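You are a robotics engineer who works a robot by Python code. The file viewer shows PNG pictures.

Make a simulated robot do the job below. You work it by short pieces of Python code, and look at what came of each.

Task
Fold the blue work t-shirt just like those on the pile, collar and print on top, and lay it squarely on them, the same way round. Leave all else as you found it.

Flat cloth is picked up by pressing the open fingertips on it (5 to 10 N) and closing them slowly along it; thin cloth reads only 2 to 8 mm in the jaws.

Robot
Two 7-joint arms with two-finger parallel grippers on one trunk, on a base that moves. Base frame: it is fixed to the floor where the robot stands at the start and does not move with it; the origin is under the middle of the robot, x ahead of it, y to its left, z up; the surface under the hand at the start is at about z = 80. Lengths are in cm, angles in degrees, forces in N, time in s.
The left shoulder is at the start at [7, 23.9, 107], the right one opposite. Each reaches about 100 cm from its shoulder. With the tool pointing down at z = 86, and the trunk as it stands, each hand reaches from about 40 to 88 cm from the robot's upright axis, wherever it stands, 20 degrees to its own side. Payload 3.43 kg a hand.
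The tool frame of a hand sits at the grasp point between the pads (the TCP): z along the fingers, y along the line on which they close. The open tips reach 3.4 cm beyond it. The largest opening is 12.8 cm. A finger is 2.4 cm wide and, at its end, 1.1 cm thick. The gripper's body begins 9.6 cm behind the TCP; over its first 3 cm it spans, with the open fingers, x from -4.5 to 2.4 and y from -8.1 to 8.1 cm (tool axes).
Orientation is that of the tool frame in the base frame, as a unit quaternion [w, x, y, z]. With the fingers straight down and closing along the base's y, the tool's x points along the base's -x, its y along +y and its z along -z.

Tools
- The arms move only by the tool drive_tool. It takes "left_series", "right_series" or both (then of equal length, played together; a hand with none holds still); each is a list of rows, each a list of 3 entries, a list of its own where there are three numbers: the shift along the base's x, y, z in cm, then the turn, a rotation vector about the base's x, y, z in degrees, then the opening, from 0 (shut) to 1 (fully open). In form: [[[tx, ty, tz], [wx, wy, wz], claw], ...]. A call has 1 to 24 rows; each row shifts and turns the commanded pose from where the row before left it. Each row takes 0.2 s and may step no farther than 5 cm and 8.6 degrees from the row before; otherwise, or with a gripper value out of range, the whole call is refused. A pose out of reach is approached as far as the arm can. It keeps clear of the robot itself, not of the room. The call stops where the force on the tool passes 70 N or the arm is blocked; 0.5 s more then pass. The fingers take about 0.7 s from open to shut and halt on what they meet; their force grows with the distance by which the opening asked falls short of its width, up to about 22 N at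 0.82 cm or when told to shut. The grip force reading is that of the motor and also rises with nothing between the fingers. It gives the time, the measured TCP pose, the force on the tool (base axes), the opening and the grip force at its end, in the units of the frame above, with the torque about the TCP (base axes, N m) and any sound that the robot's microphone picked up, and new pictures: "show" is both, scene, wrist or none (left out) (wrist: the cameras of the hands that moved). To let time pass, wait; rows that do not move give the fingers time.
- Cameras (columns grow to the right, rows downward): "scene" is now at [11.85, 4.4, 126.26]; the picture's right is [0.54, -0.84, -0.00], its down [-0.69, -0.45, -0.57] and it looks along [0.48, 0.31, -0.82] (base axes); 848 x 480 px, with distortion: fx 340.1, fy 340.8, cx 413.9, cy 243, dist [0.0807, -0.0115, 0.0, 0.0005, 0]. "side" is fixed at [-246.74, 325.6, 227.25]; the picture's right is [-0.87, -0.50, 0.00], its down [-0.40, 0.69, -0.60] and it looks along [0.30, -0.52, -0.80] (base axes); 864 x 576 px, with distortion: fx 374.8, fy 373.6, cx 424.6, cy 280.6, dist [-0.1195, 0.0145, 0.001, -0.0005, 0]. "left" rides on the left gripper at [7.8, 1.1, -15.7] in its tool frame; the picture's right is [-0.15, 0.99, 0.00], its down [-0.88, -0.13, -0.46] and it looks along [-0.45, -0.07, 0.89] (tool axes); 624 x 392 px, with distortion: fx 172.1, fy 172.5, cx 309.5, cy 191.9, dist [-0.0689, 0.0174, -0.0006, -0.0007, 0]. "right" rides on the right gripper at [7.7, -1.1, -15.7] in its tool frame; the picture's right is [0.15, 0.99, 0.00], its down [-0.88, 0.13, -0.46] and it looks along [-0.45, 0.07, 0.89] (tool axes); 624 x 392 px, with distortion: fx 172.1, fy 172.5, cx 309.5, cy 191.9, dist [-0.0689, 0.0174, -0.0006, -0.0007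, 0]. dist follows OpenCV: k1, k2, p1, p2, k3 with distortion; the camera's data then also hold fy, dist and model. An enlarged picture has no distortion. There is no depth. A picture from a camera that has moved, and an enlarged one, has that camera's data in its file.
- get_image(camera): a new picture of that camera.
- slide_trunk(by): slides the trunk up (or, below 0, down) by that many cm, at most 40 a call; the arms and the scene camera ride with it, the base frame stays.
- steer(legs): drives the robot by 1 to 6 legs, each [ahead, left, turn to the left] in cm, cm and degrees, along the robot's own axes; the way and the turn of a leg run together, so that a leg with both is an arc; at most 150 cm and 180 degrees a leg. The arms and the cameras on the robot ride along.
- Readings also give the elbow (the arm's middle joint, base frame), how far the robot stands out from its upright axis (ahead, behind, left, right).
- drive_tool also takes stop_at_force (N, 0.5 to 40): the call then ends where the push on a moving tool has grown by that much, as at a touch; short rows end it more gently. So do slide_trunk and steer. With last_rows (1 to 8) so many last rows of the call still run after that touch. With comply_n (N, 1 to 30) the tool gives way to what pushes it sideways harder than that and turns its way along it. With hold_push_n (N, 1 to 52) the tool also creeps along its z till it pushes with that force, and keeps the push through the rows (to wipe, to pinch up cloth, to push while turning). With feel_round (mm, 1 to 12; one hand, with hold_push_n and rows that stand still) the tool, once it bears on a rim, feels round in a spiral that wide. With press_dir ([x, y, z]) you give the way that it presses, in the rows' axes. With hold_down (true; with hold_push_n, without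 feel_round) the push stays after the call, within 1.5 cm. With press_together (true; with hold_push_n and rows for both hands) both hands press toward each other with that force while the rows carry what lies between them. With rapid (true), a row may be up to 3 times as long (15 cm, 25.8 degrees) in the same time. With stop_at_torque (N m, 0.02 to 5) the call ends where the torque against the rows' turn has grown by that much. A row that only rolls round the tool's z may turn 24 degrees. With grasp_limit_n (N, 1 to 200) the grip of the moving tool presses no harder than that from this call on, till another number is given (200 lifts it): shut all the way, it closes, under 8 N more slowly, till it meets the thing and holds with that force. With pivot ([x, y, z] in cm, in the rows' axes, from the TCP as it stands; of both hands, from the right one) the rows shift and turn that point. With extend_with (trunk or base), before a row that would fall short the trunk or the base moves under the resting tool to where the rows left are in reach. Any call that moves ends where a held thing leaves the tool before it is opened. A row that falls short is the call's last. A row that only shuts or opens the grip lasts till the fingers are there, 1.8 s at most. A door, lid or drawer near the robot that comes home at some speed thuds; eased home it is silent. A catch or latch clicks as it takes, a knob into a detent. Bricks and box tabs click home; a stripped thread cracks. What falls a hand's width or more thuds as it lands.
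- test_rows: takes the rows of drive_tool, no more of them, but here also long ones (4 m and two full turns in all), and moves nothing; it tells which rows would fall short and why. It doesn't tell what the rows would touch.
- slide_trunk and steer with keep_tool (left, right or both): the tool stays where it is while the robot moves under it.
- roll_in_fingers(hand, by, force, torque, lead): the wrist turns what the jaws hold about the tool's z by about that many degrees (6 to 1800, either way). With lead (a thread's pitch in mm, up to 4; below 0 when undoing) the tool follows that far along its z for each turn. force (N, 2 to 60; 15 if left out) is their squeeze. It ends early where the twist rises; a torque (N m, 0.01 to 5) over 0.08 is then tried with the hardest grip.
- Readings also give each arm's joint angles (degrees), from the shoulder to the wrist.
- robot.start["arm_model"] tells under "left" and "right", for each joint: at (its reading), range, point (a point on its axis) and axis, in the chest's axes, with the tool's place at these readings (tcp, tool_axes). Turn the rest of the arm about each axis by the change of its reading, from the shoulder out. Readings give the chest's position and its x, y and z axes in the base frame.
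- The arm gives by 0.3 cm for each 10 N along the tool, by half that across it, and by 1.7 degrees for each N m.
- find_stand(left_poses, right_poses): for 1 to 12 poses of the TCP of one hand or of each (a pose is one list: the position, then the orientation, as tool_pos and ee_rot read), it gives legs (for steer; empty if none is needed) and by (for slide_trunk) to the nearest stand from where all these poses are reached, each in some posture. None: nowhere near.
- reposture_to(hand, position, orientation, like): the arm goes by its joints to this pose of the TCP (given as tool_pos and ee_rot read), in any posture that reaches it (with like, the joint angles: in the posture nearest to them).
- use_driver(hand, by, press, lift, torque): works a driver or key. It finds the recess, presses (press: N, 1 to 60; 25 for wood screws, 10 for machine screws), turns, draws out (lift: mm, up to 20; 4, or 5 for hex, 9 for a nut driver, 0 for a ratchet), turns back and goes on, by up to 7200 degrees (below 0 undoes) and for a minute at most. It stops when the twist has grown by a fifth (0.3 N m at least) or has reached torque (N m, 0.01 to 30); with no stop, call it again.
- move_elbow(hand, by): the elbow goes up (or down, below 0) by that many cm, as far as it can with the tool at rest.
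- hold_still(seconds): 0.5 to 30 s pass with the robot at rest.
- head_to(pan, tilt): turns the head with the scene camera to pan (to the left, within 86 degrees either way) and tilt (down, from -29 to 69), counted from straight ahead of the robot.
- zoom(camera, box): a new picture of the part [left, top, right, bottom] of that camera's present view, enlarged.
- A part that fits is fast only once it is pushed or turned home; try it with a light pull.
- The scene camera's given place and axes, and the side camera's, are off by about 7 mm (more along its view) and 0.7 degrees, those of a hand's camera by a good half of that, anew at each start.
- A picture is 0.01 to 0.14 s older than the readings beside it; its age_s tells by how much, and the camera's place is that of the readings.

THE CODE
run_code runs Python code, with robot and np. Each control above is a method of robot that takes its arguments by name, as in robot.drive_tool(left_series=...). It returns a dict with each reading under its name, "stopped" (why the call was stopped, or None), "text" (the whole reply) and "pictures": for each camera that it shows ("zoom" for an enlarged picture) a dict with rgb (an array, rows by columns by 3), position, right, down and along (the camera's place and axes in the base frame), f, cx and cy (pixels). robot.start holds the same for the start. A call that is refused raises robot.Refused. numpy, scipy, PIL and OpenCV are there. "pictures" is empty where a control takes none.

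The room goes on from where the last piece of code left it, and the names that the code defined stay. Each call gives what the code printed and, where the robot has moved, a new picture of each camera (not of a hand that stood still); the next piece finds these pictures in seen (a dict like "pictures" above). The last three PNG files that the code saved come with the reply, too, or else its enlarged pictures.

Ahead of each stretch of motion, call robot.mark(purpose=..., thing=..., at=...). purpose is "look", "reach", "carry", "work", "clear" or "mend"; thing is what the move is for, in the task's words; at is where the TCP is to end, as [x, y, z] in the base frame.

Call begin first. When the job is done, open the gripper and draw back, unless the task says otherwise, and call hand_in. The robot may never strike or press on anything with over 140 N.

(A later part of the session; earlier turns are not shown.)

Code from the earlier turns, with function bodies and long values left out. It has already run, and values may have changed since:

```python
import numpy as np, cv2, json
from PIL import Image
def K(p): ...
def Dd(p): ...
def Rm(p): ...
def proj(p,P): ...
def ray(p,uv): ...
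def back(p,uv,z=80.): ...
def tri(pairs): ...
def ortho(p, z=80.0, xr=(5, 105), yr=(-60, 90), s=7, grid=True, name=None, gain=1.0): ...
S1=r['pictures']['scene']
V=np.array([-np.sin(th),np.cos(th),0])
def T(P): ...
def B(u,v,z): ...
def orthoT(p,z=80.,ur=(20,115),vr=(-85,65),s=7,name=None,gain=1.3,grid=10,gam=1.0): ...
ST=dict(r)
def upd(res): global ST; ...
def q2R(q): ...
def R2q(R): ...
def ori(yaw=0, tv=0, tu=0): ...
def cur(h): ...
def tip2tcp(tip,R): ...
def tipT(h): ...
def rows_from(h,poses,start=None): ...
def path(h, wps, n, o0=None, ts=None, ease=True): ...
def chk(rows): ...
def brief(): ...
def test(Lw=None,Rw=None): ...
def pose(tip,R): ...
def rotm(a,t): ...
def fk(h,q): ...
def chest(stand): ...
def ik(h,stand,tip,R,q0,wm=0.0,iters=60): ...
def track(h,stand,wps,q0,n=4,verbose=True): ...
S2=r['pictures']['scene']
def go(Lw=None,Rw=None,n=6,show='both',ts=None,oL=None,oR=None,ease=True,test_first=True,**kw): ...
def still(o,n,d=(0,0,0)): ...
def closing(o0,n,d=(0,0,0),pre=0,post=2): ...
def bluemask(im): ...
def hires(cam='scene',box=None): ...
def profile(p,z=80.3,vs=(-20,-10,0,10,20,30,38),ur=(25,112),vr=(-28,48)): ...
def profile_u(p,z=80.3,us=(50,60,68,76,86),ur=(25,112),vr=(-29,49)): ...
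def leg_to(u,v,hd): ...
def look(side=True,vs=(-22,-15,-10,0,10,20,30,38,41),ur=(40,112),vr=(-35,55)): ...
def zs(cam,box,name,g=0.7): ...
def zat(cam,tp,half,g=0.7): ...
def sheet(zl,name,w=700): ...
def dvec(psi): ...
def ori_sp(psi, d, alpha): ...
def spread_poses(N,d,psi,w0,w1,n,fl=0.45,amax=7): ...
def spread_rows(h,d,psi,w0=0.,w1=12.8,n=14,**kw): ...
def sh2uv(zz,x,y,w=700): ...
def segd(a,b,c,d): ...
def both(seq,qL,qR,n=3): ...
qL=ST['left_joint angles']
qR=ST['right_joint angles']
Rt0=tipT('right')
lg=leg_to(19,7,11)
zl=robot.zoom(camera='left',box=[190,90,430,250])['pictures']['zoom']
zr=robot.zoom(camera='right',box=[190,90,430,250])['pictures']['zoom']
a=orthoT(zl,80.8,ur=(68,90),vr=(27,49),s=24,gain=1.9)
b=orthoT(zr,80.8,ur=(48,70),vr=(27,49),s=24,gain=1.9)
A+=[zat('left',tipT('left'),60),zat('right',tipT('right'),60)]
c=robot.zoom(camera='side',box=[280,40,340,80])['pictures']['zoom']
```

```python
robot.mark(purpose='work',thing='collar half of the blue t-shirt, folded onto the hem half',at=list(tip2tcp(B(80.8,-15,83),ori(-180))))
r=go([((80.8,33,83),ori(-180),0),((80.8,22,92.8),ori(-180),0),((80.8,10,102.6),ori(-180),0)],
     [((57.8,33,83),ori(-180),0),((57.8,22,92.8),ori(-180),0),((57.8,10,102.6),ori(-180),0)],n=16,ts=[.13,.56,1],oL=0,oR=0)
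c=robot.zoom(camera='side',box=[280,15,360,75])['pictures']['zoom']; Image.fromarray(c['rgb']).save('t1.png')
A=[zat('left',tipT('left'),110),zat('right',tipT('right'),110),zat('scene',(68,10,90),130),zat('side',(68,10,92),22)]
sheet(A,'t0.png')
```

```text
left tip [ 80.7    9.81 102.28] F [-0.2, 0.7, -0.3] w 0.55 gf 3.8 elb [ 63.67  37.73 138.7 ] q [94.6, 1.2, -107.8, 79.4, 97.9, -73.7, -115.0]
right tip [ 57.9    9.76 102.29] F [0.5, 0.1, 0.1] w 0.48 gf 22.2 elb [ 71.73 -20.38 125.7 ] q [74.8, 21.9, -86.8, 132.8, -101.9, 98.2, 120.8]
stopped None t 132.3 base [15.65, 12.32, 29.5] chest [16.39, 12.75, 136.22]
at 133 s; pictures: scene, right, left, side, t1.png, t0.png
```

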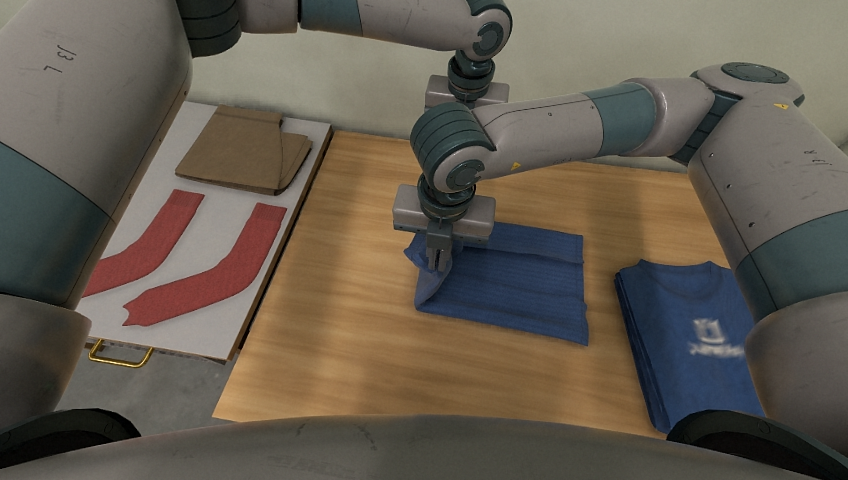

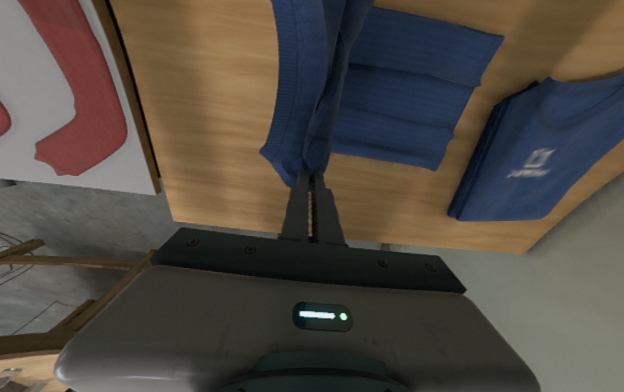

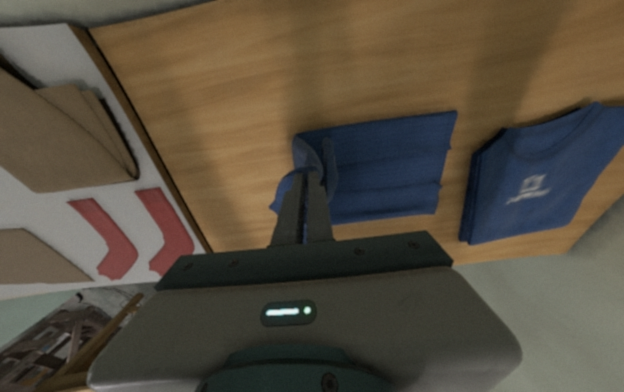

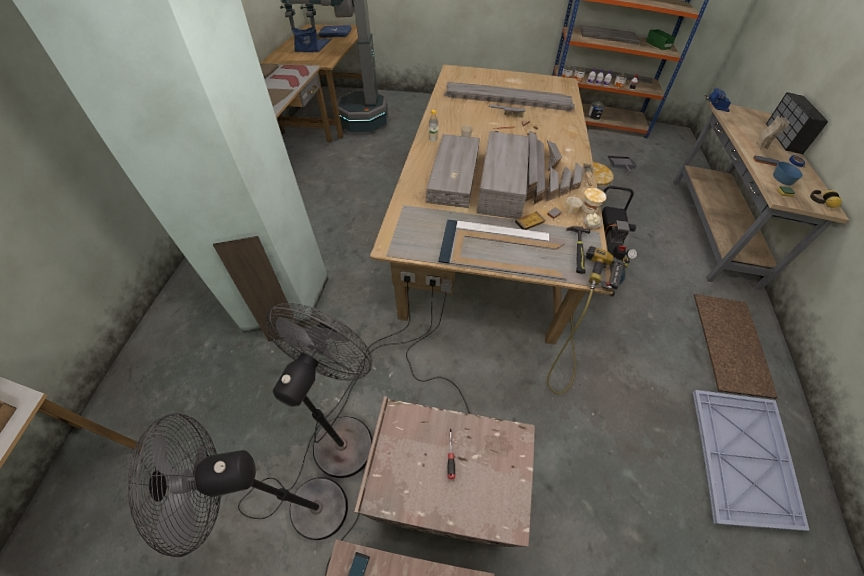

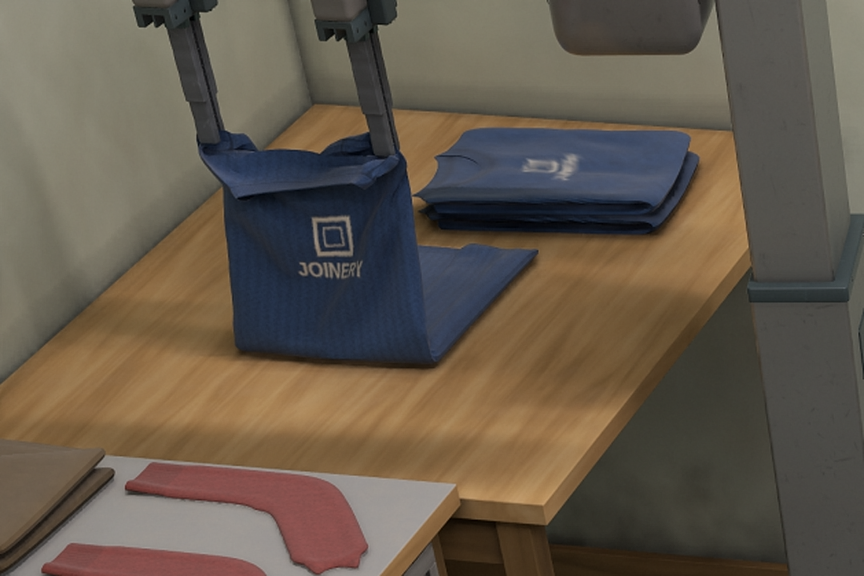

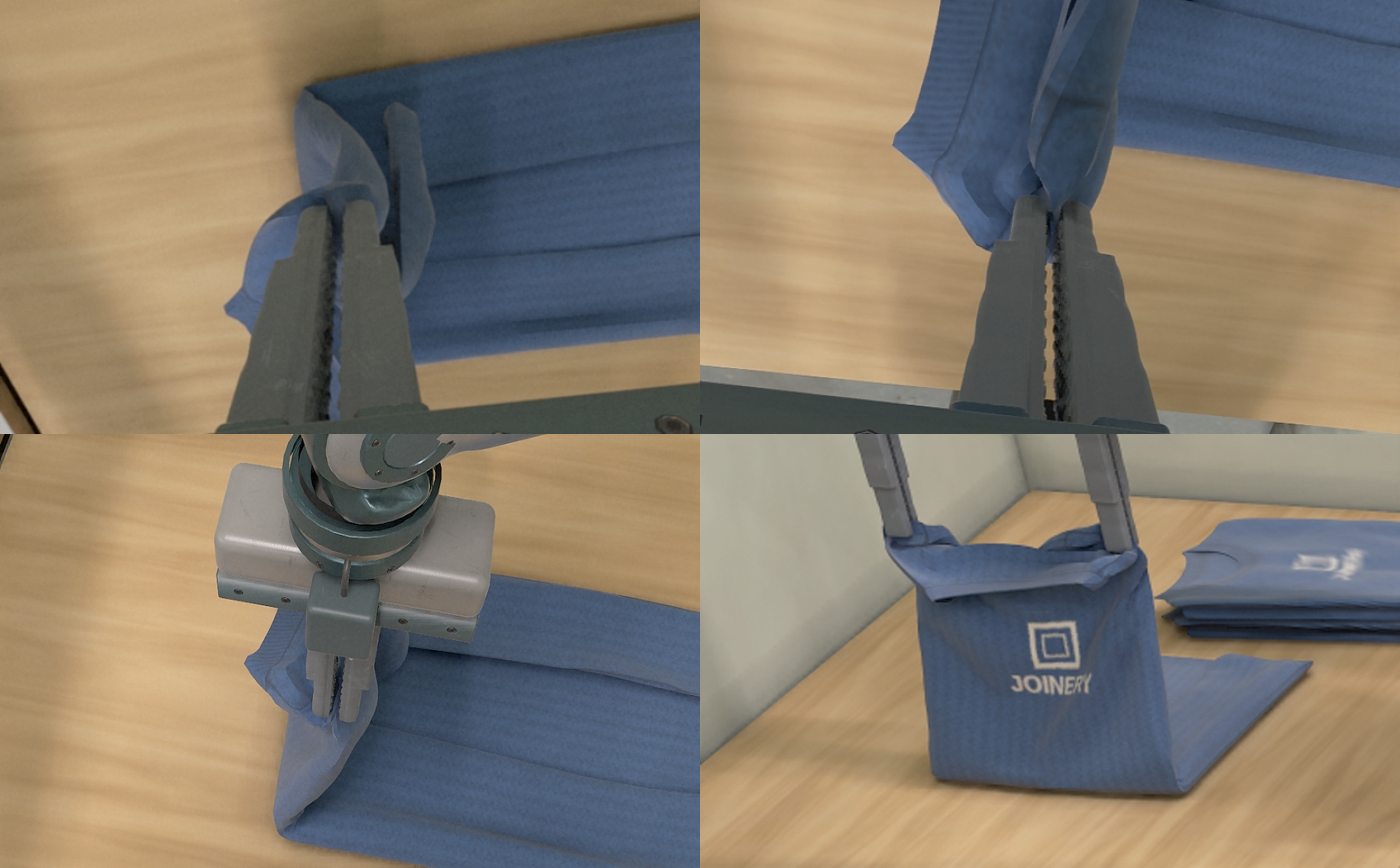

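```python
qL=ST['left_joint angles']; qR=ST['right_joint angles']
s0=(18.7,6.8,11.1,136)
for s2 in ((15,1,-20,136),(14,2,-24,136),(17,-2,-14,136)):
    print(s2)
    both([(s0,(80.8,10,102.4),ori(-180),(57.8,10,102.4),ori(-180)),
      (s2,(80.8,10,102.4),ori(-180),(57.8,10,102.4),ori(-180)),
      (s2,(81,-15,83),ori(-180,0,-22),(58,-15,83),ori(-180,0,-22)),
      (s2,(81,-19,81),ori(-180),(58,-19,81),ori(-180)),
      (s2,(62,-18,110),ori(-130),(47,-36,110),ori(-130)),
      (s2,(46,-35.7,108),ori(-82),(49.3,-58.8,108),ori(-82)),
      (s2,(70.3,-32.3,84),ori(-82),(73.6,-55.4,84),ori(-82))],qL,qR)
```

```text
(15, 1, -20, 136)
[ 81.  10. 102.] [ 58.  10. 102.] L e0.0 m24 j2 [  94.    1. -108.   77.   98.  -74. -117.] [ 63.  38. 138.] | R e0.0 m12 j4 [  75.   22.  -86.  132. -102.   98.  119.] [ 71. -21. 126.] d20
[ 81.  10. 102.] [ 58.  10. 102.] L e0.0 m31 j3 [ 100.   49. -116.  104.   93.  -71. -107.] [ 68.  40. 140.] | R e0.0 m8 j2 [  77.  -15.  -90.   96. -102.   95.   91.] [ 55. -24. 127.] d21
[ 81 -15  83] [ 58 -15  83] L e0.0 m17 j2 [  75.   -6. -119.   38.   93.  -82. -113.] [ 65.   0. 123.] | R e0.0 m40 j4 [  59.   29.  -93.  104. -109.   61.   55.] [ 39. -52. 116.] d20
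[ 81 -19  81] [ 58 -19  81] L e0.0 m29 j2 [  75.    6. -113.   55.   91.  -62. -108.] [ 69.   8. 124.] | R e0.0 m37 j6 [  63.   21. -101.  103. -120.   78.   68.] [ 43. -48. 117.] d21
[ 62 -18 110] [ 47 -36 110] L e0.0 m36 j4 [ 104.   14. -105.  108.  100.  -74.  -19.] [ 71.  14. 146.] | R e0.0 m8 j4 [ 92.  54. -90. 136. -88.  90.  12.] [ 28. -64. 137.] d23
[ 46. -36. 108.] [ 49. -59. 108.] L e0.0 m7 j2 [ 97. -16. -99.  90.  97. -79.  43.] [ 62.  -7. 141.] | R e0.0 m26 j6 [ 90.  70. -92. 109. -91.  89. -79.] [ 16. -67. 136.] d23
[ 70. -32.  84.] [ 74. -55.  84.] L e0.0 m14 j2 [  73.   -9. -107.   52.   86.  -69.    2.] [ 64.  -1. 123.] | R e0.0 m45 j6 [ 71.  28. -94.  49. -95.  70. -96.] [ 42. -53. 123.] d23
(14, 2, -24, 136)
[ 81.  10. 102.] [ 58.  10. 102.] L e0.0 m24 j2 [  94.    1. -108.   77.   98.  -74. -117.] [ 63.  38. 138.] | R e0.0 m12 j4 [  75.   22.  -86.  132. -102.   98.  119.] [ 71. -21. 126.] d20
[ 81.  10. 102.] [ 58.  10. 102.] L e0.0 m31 j3 [ 101.   53. -116.  105.   92.  -71. -107.] [ 69.  40. 140.] | R e0.0 m5 j2 [  77.  -18.  -90.   93. -102.   95.   87.] [ 53. -23. 127.] d21
[ 81 -15  83] [ 58 -15  83] L e0.0 m21 j2 [  75.   -2. -118.   39.   93.  -81. -111.] [ 66.   1. 124.] | R e0.0 m45 j4 [  59.   24.  -92.   99. -106.   63.   49.] [ 36. -50. 115.] d21
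[ 81 -19  81] [ 58 -19  81] L e0.0 m33 j2 [  75.   10. -112.   56.   91.  -61. -107.] [ 69.   8. 124.] | R e0.0 m37 j6 [  63.   17. -100.   99. -118.   78.   63.] [ 41. -47. 117.] d22
[ 62 -18 110] [ 47 -36 110] L e0.0 m35 j4 [ 104.   17. -106.  109.   99.  -75.  -18.] [ 71.  13. 145.] | R e0.0 m13 j4 [ 91.  49. -90. 131. -89.  91.   8.] [ 26. -63. 137.] d23
[ 46. -36. 108.] [ 49. -59. 108.] L e0.0 m11 j2 [  99.  -12. -101.   90.   99.  -77.   43.] [ 62.  -7. 142.] | R e0.0 m26 j6 [ 89.  63. -91. 103. -91.  89. -81.] [ 16. -65. 136.] d23
[ 70. -32.  84.] [ 74. -55.  84.] L e0.0 m17 j2 [  76.   -6. -112.   53.   91.  -65.    3.] [ 64.  -2. 125.] | R e0.0 m31 j4 [  71.   18.  -92.   33.  -94.   71. -106.] [ 43. -48. 122.] d22
(17, -2, -14, 136)
[ 81.  10. 102.] [ 58.  10. 102.] L e0.0 m24 j2 [  94.    1. -108.   77.   98.  -74. -117.] [ 63.  38. 138.] | R e0.0 m12 j4 [  75.   22.  -86.  132. -102.   98.  119.] [ 71. -21. 126.] d20
[ 81.  10. 102.] [ 58.  10. 102.] L e0.0 m32 j3 [ 100.   45. -115.  104.   93.  -71. -109.] [ 68.  39. 140.] | R e0.0 m9 j2 [  77.  -14.  -90.  100. -102.   96.   99.] [ 60. -24. 127.] d21
[ 81 -15  83] [ 58 -15  83] L e0.0 m14 j2 [  75.   -9. -118.   42.   91.  -82. -111.] [ 66.   1. 124.] | R e0.0 m32 j4 [  58.   33.  -96.  112. -115.   59.   66.] [ 44. -55. 116.] d21
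[ 81 -19  81] [ 58 -19  81] L e0.0 m26 j2 [  74.    3. -112.   58.   88.  -63. -107.] [ 69.   9. 124.] | R e0.0 m34 j4 [  62.   25. -102.  110. -123.   78.   78.] [ 48. -50. 117.] d22
[ 62 -18 110] [ 47 -36 110] L e0.0 m33 j2 [ 102.   10. -103.  110.   98.  -76.  -18.] [ 71.  14. 145.] | R e0.9 m1 j4 [ 93.  59. -91. 143. -87.  90.  20.] [ 34. -67. 137.] d23
[ 46. -36. 108.] [ 49. -59. 108.] L e0.0 m3 j2 [ 94. -20. -95.  93.  94. -83.  44.] [ 63.  -7. 139.] | R e0.0 m24 j4 [ 91.  81. -93. 120. -91.  88. -73.] [ 17. -70. 136.] d23
[ 70. -32.  84.] [ 74. -55.  84.] L e0.0 m12 j2 [  69.  -11. -100.   57.   76.  -74.    3.] [ 64.  -1. 121.] | R e0.0 m48 j6 [ 71.  41. -97.  68. -96.  67. -84.] [ 43. -60. 124.] d23
at 133 s; pictures: none, as the robot has not moved
```

```python
print('wall at floor',T(back(S2,[[596,395],[610,440],[624,478]],0)), T(back(S1,[[545,405],[580,440],[610,478]],0)))
print('corner',tri([(S1,[422,60]),(S2,[680,30])]), T(back(S1,[[422,117]],80)))
def evalst(st):
    out=[]
    q,e,m,p=ik('right',st,(57.8,2,95),ori(-180),[72,-8,-92,96,-106,90,85],iters=25); out+= [e,m.min()]
    q,e,m,p=ik('left',st,(46,-35.7,108),ori(-82),[97,-16,-99,90,97,-79,43],iters=25); out+=[e,m.min()]
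    q,e,m,p=ik('right',st,(49.3,-58.8,108),ori(-82),[90,60,-92,103,-91,89,-80],iters=25); out+=[e,p[3][1]]
    q,e,m,p=ik('right',st,(74.5,-55.4,84),ori(-82),[71,20,-92,35,-94,71,-106],iters=25); out+=[e,q[3]]
    q,e,m,p=ik('left',st,(71,-32.3,84),ori(-82),[75,-8,-110,50,90,-66,3],iters=25); out+=[e,q[3]]
    return np.round(out,1)
for st in [(17,6,-26,136),(17,6,-26,126),(18,8,-24,126),(20,8,-28,126),(20,10,-28,126),(19,6,-30,130),(21,9,-32,130),(16,5,-22,130)]:
    print(st,evalst(st))
```

```text
wall at floor [[ 29.34 -75.62   0.  ]
 [ 14.11 -76.16   0.  ]
 [  2.75 -77.29   0.  ]] [[ 31.88 -76.17   0.  ]
 [ 18.31 -77.02   0.  ]
 [  7.04 -75.73   0.  ]]
corner (array([130.63, -36.22,  96.87]), array([0.34, 0.34])) [[110.11 -73.98  80.  ]]
(17, 6, -26, 136) [  0.   19.8   0.    6.7   0.  -61.4   0.   24.3   0.   48.9]
(17, 6, -26, 126) [  0.   18.1   0.    7.1   0.  -61.3   0.   43.7   0.   60.2]
(18, 8, -24, 126) [  0.   18.1   0.    1.7   0.  -59.5   0.   46.6   0.   52.8]
(20, 8, -28, 126) [  0.   17.9   0.    4.7   0.  -59.2   0.   47.    0.   62.6]
(20, 10, -28, 126) [  0.   18.1   0.    2.3   0.  -57.2   0.   41.4   0.   56.5]
(19, 6, -30, 130) [  0.   16.1   0.    9.8   0.  -61.    0.   38.9   0.   65.9]
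(21, 9, -32, 130) [  0.   18.7   0.    7.1   0.  -57.9   0.   34.1   0.   63.5]
(16, 5, -22, 130) [  0.   20.4   0.    4.4   0.  -62.7   0.   45.2   0.   51.1]
at 133 s; pictures: none, as the robot has not moved
```

```python
PL=robot.get_image(camera='left')['pictures']['left']; PR=robot.get_image(camera='right')['pictures']['right']; S=robot.get_image(camera='scene')['pictures']['scene']
print('fold far',T(back(PL,[[294,136]],81.3)),'hem far',T(back(PL,[[457,111]],81)),T(back(PR,[[504,36]],81)),'hem near',T(back(PR,[[435,170]],80.5)))
print('scene',T(back(S,[[416,309]],81.3)),T(back(S,[[588,345],[583,235]],80.8)))
```

```text
fold far [[82.62 13.17 81.3 ]] hem far [[ 82.95 -23.48  81.  ]] [[ 83.22 -24.01  81.  ]] hem near [[ 55.83 -23.82  80.5 ]]
scene [[56.2  13.64 81.3 ]] [[ 55.95 -23.07  80.8 ]
 [ 83.39 -23.5   80.8 ]]
at 133 s; pictures: none, as the robot has not moved
```

```python
r=go([((80.8,0.5,95.3),ori(-180,0,-5),0)],[((57.8,0.5,95.3),ori(-180,0,-5),0)],n=7,oL=0,oR=0,show='none')
lg=leg_to(20.5,5,-30); print(lg)
r=upd(robot.steer(legs=[lg],keep_tool='both')); brief(); print(T([ST['robot x, y, heading'][:2]+[0]]))
r=upd(robot.head_to(pan=15,tilt=60))
S=r['pictures']['scene']; orthoT(S,81,name='t0.png',ur=(38,100),vr=(-68,25),s=10,gain=1.5)
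c=robot.zoom(camera='side',box=[285,15,360,65])['pictures']['zoom']; Image.fromarray(c['rgb']).save('t1.png')
```

```text
left tip [80.75  0.46 95.25] F [-0.6, 0.3, 0.2] w 0.55 gf 3.8 elb [ 63.64  25.62 133.3 ] q [87.6, -15.1, -111.8, 61.5, 96.1, -74.7, -114.6]
right tip [57.73  0.44 95.29] F [-0.5, 0.2, 0.3] w 0.48 gf 22.0 elb [ 66.14 -34.33 122.  ] q [65.8, 40.8, -91.6, 140.7, -117.1, 88.7, 110.5]
stopped None t 135.3 base [15.65, 12.32, 29.6] chest [16.42, 12.58, 136.2]
[2.067766457945749, -1.4705563077680566, -41.2]
left tip [80.91  1.59 95.3 ] F [-0.1, 0.0, -0.4] w 0.55 gf 4.4 elb [ 80.97  29.24 138.3 ] q [96.5, 41.6, -122.0, 109.8, 85.6, -67.3, -81.8]
right tip [57.9   1.17 95.25] F [-0.1, 0.9, 0.2] w 0.48 gf 21.7 elb [ 52.14 -34.63 120.6 ] q [69.0, -1.6, -94.6, 113.7, -110.6, 89.5, 85.4]
stopped None t 141.9 base [17.69, 11.72, -11.2] chest [18.67, 11.55, 136.19]
[[20.49  5.54  0.  ]]
at 143 s; pictures: scene, right, left, side, t0.png, t1.png
```

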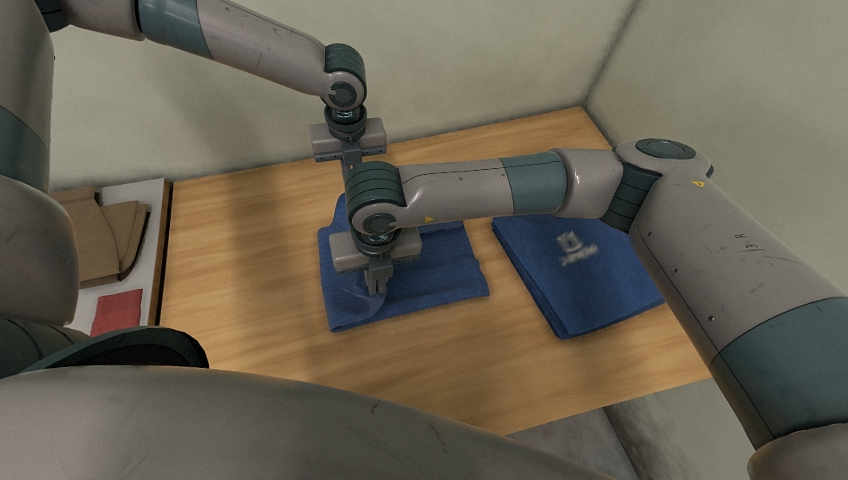

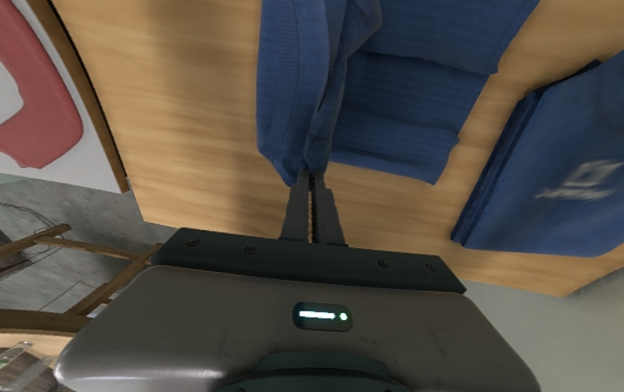

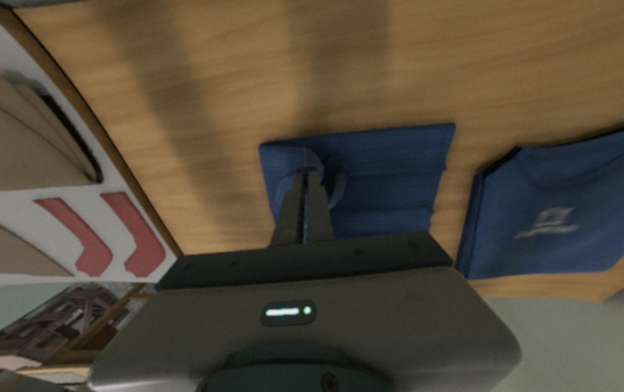

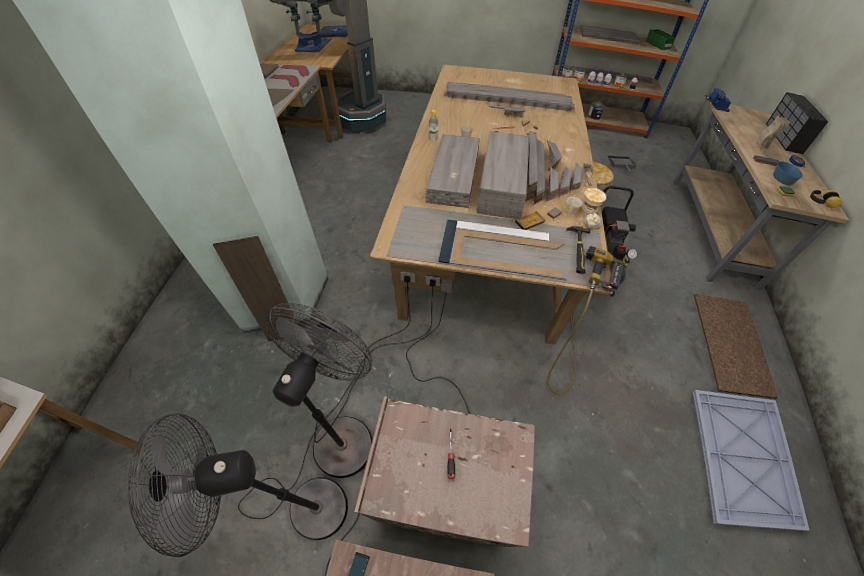

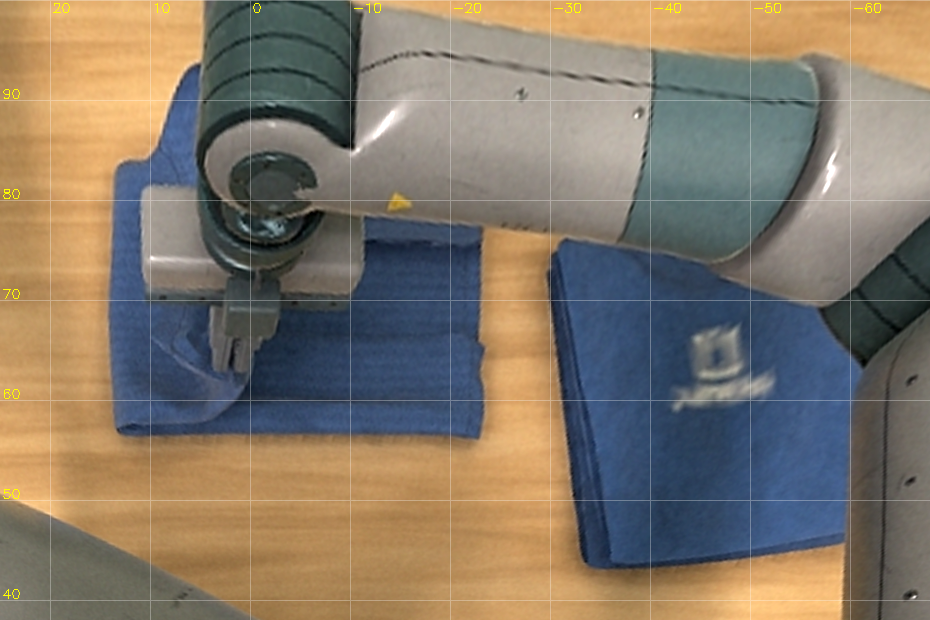

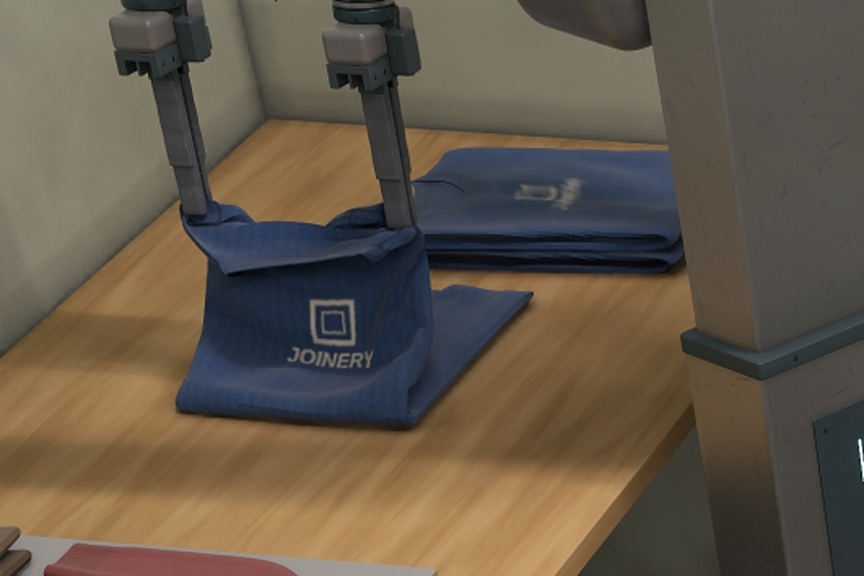

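```python
r=go([((80.8,-7.5,94.3),ori(-180,0,-10),0)],[((57.8,-7.5,94.3),ori(-180,0,-10),0)],n=7,oL=0,oR=0)
def look2(ur=(38,100),vr=(-68,25),z=81.5):
    S=robot.get_image(camera='scene')['pictures']['scene']
    uv=proj(S,[B(u,v,z) for u in ur for v in vr]); bx=[max(0,uv[:,0].min()),max(0,uv[:,1].min()),min(848,uv[:,0].max()),min(480,uv[:,1].max())]
    Zz=robot.zoom(camera='scene',box=[int(x) for x in bx])['pictures']['zoom']
    orthoT(Zz,z,name='t0.png',ur=ur,vr=vr,s=int(min(1000/(vr[1]-vr[0]),800/(ur[1]-ur[0]))),gain=1.6)
    c=robot.zoom(camera='side',box=[295,18,355,58])['pictures']['zoom']; Image.fromarray(c['rgb']).save('t1.png')
    return S,Zz
S,Zz=look2(ur=(48,95),vr=(-35,22))
```

```text
left tip [80.73 -7.72 94.27] F [0.3, 0.6, -0.5] w 0.55 gf 3.5 elb [ 81.23  17.66 137.2 ] q [93.6, 26.3, -119.8, 96.5, 91.2, -71.4, -82.0]
right tip [57.71 -7.7  94.36] F [-0.6, 0.9, 0.3] w 0.48 gf 22.4 elb [ 46.29 -44.28 120.4 ] q [68.2, 13.4, -92.8, 119.1, -110.4, 83.7, 76.1]
stopped None t 146.0 base [17.68, 11.72, -11.2] chest [18.72, 11.43, 136.26]
at 146 s; pictures: scene, right, left, side, t0.png, t1.png
```

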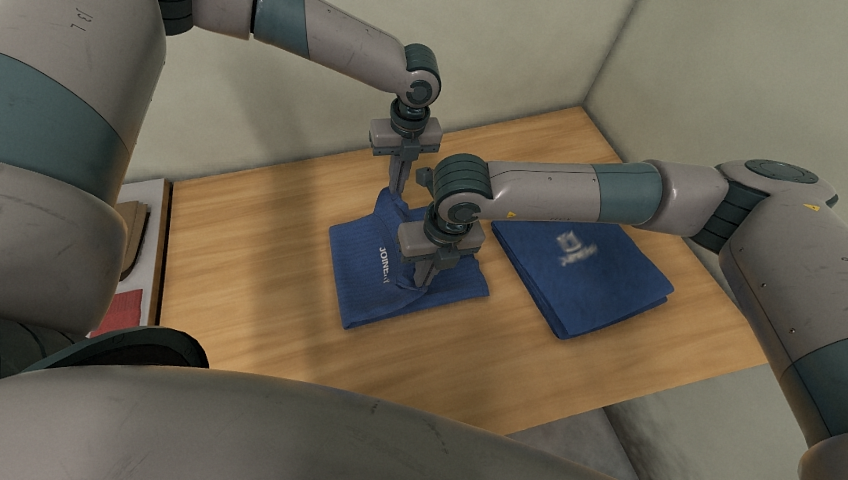

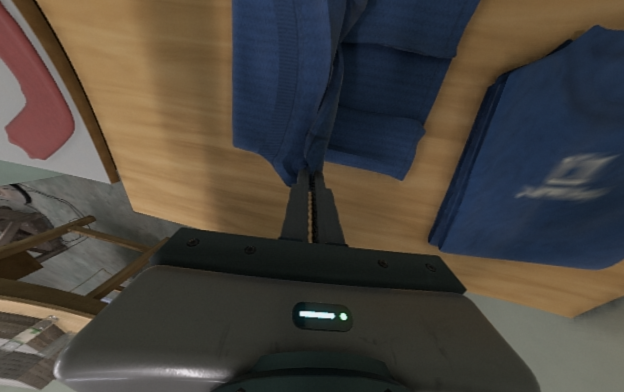

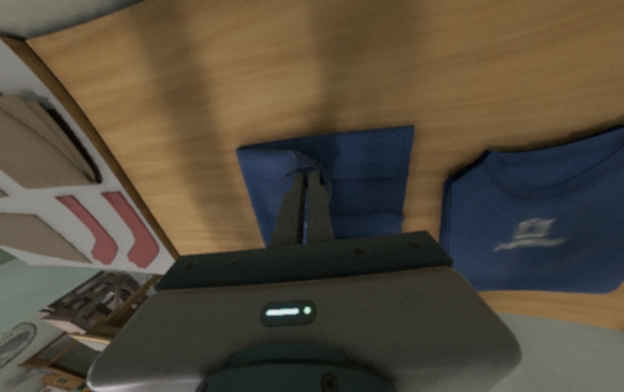

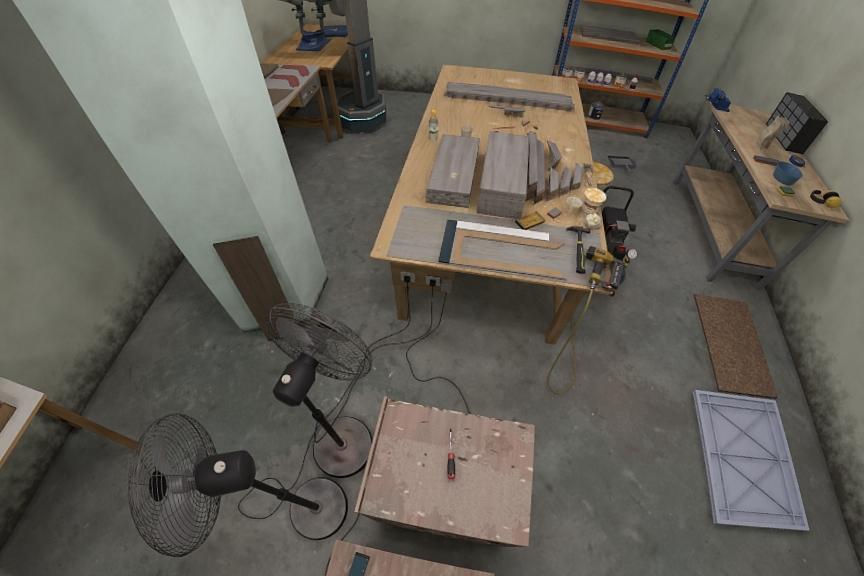

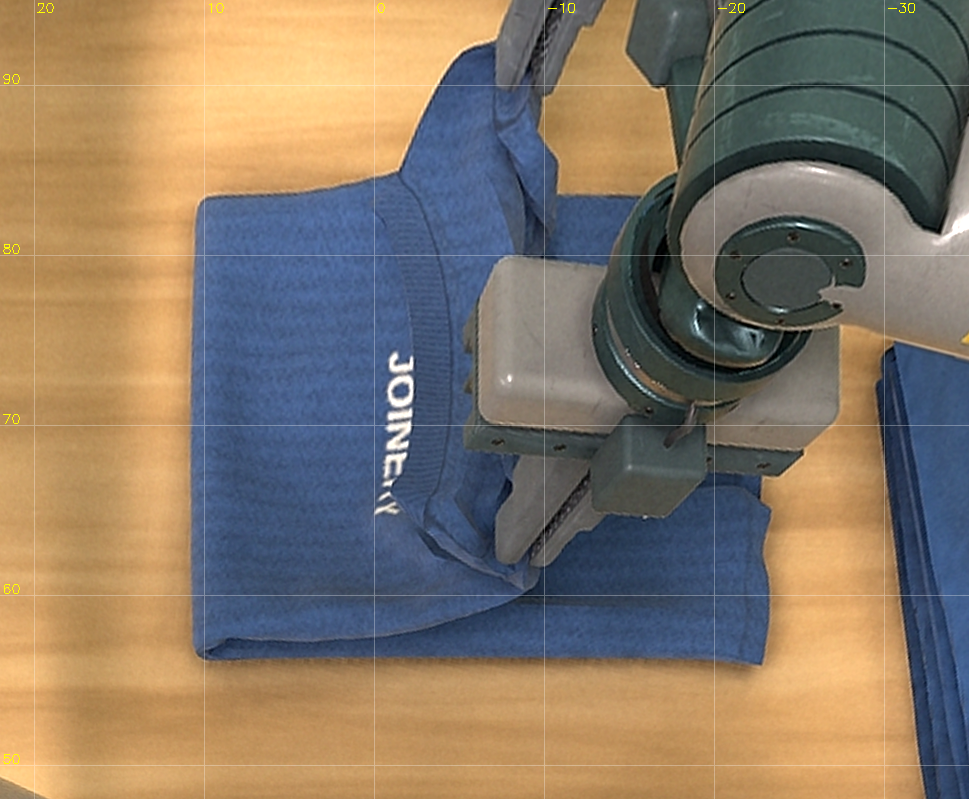

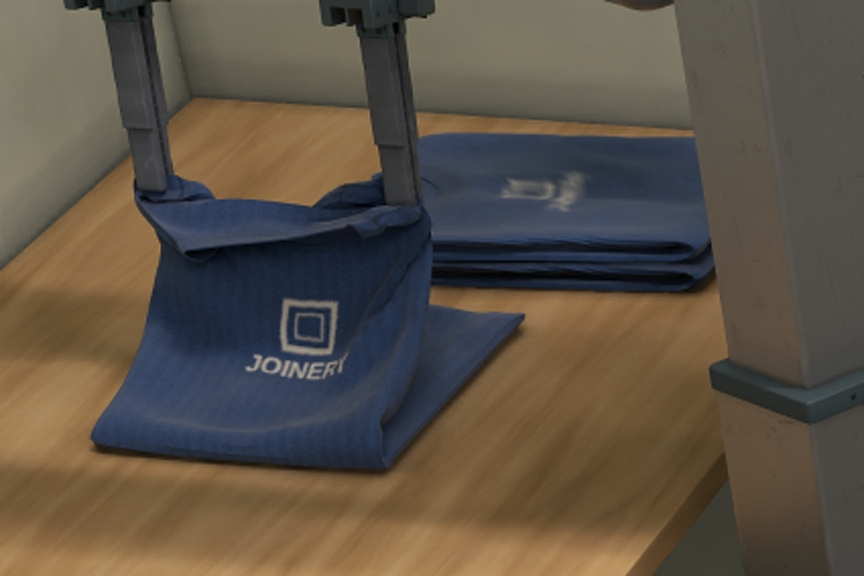

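```python
r=go([((80.8,-12.3,90),ori(-180,0,-20),0),((80.8,-15.5,84.3),ori(-180,0,-30),0)],[((57.6,-12.3,90),ori(-180,0,-20),0),((57.5,-15.5,84.3),ori(-180,0,-30),0)],n=9,ts=[.5,1],oL=0,oR=0)
S,Zz=look2(ur=(48,95),vr=(-35,22))
```

```text
left tip [ 80.81 -15.49  84.35] F [-0.5, 0.1, 0.6] w 0.55 gf 3.7 elb [ 72.89  -1.06 125.8 ] q [78.4, -1.6, -124.0, 50.6, 98.5, -86.5, -97.3]
right tip [ 57.5  -15.45  84.3 ] F [-2.1, 1.6, 0.4] w 0.48 gf 21.6 elb [ 33.3  -51.65 114.8 ] q [55.8, 31.5, -90.5, 106.7, -101.4, 59.8, 41.3]
stopped None t 149.0 base [17.68, 11.72, -11.2] chest [18.69, 11.28, 136.21]
at 149 s; pictures: scene, right, left, side, t0.png, t1.png
```

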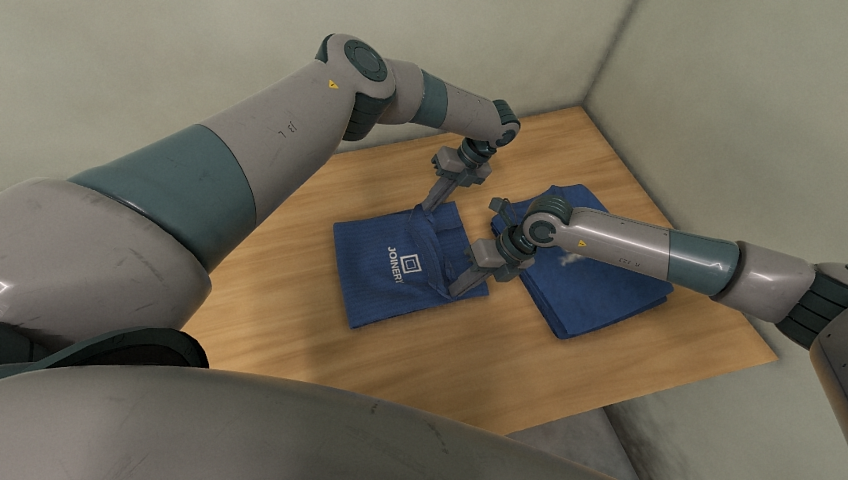

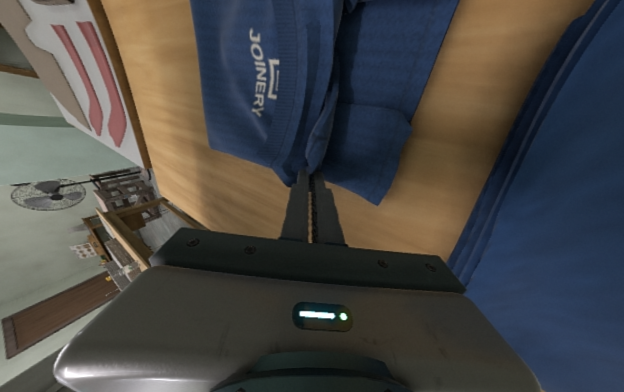

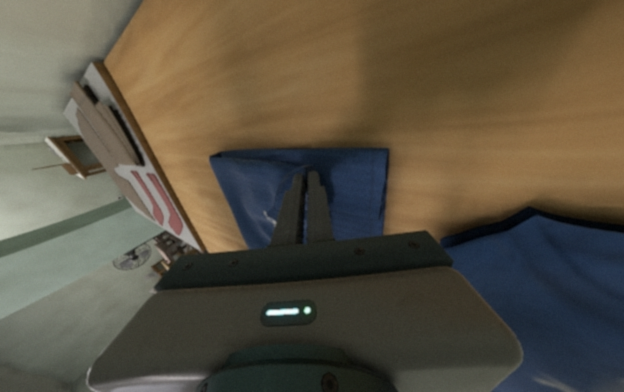

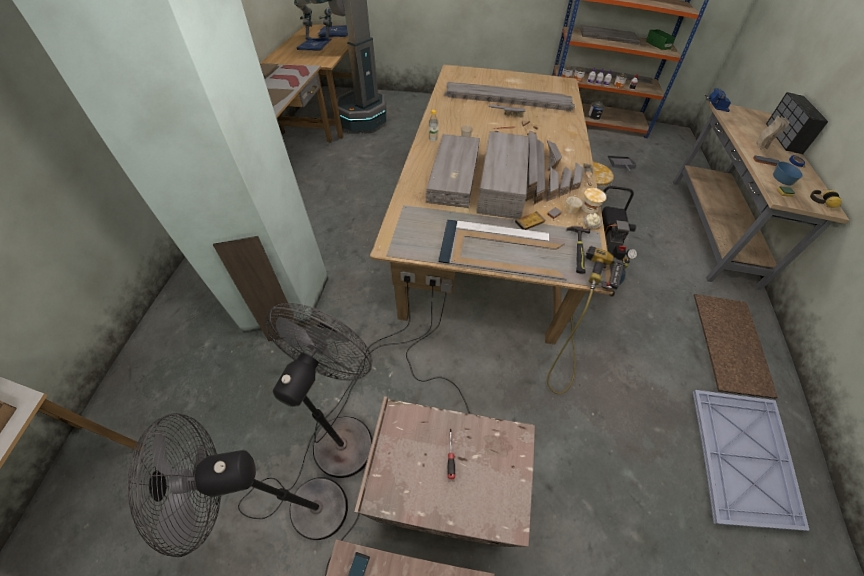

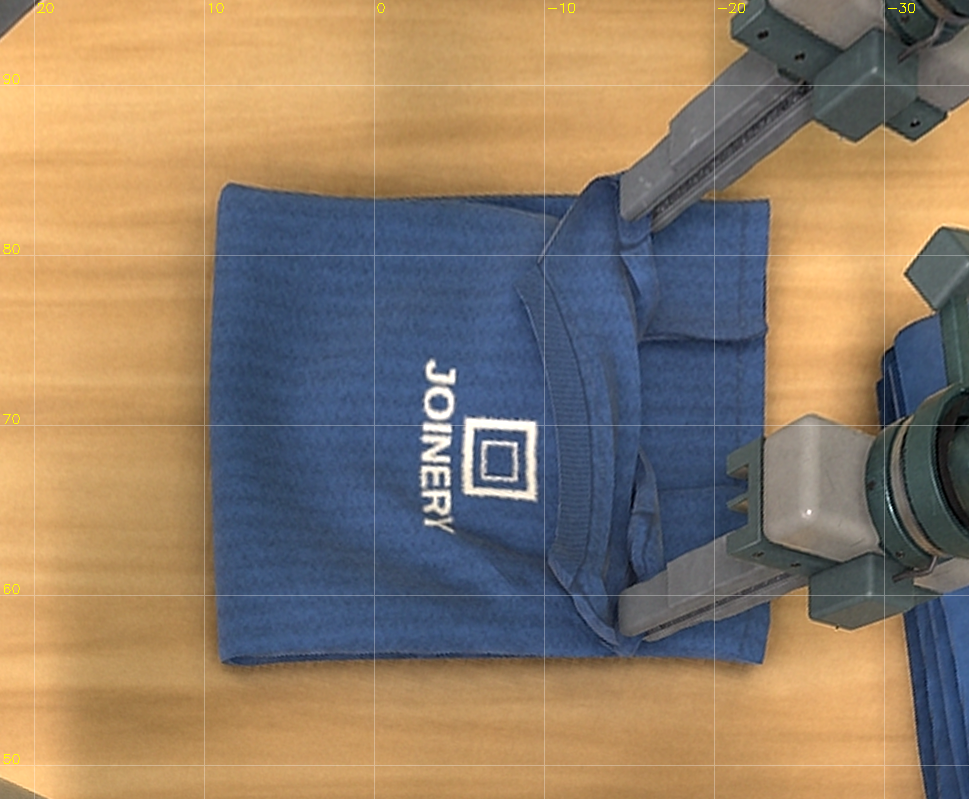

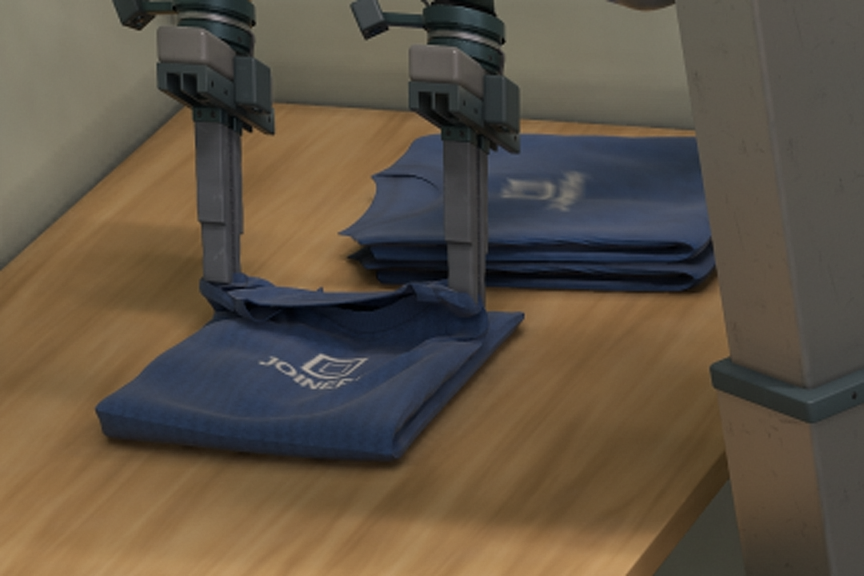

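```python
r=go([((80.8,-18,83.3),ori(-180,0,-35),0)],[((57.5,-18,83.3),ori(-180,0,-35),0)],n=4,oL=0,oR=0)
S,Zz=look2(ur=(48,95),vr=(-35,22))
A=[zat('left',tipT('left'),80),zat('right',tipT('right'),80),zat('scene',tipT('left'),45),zat('scene',tipT('right'),45)]
sheet(A,'t2.png')
```

```text
left tip [ 80.91 -18.16  83.24] F [-0.9, 0.8, -0.1] w 0.55 gf 3.6 elb [ 65.37  -7.2  120.8 ] q [70.5, -14.0, -125.3, 22.0, 97.7, -93.6, -111.1]
right tip [ 57.55 -17.96  83.27] F [-1.8, 1.6, 0.5] w 0.44 gf 22.2 elb [ 30.99 -52.57 114.3 ] q [53.7, 34.4, -88.3, 101.7, -93.0, 57.6, 29.5]
stopped None t 150.6 base [17.68, 11.72, -11.2] chest [18.67, 11.23, 136.21]
at 151 s; pictures: scene, right, left, side, t0.png, t1.png, t2.png
```

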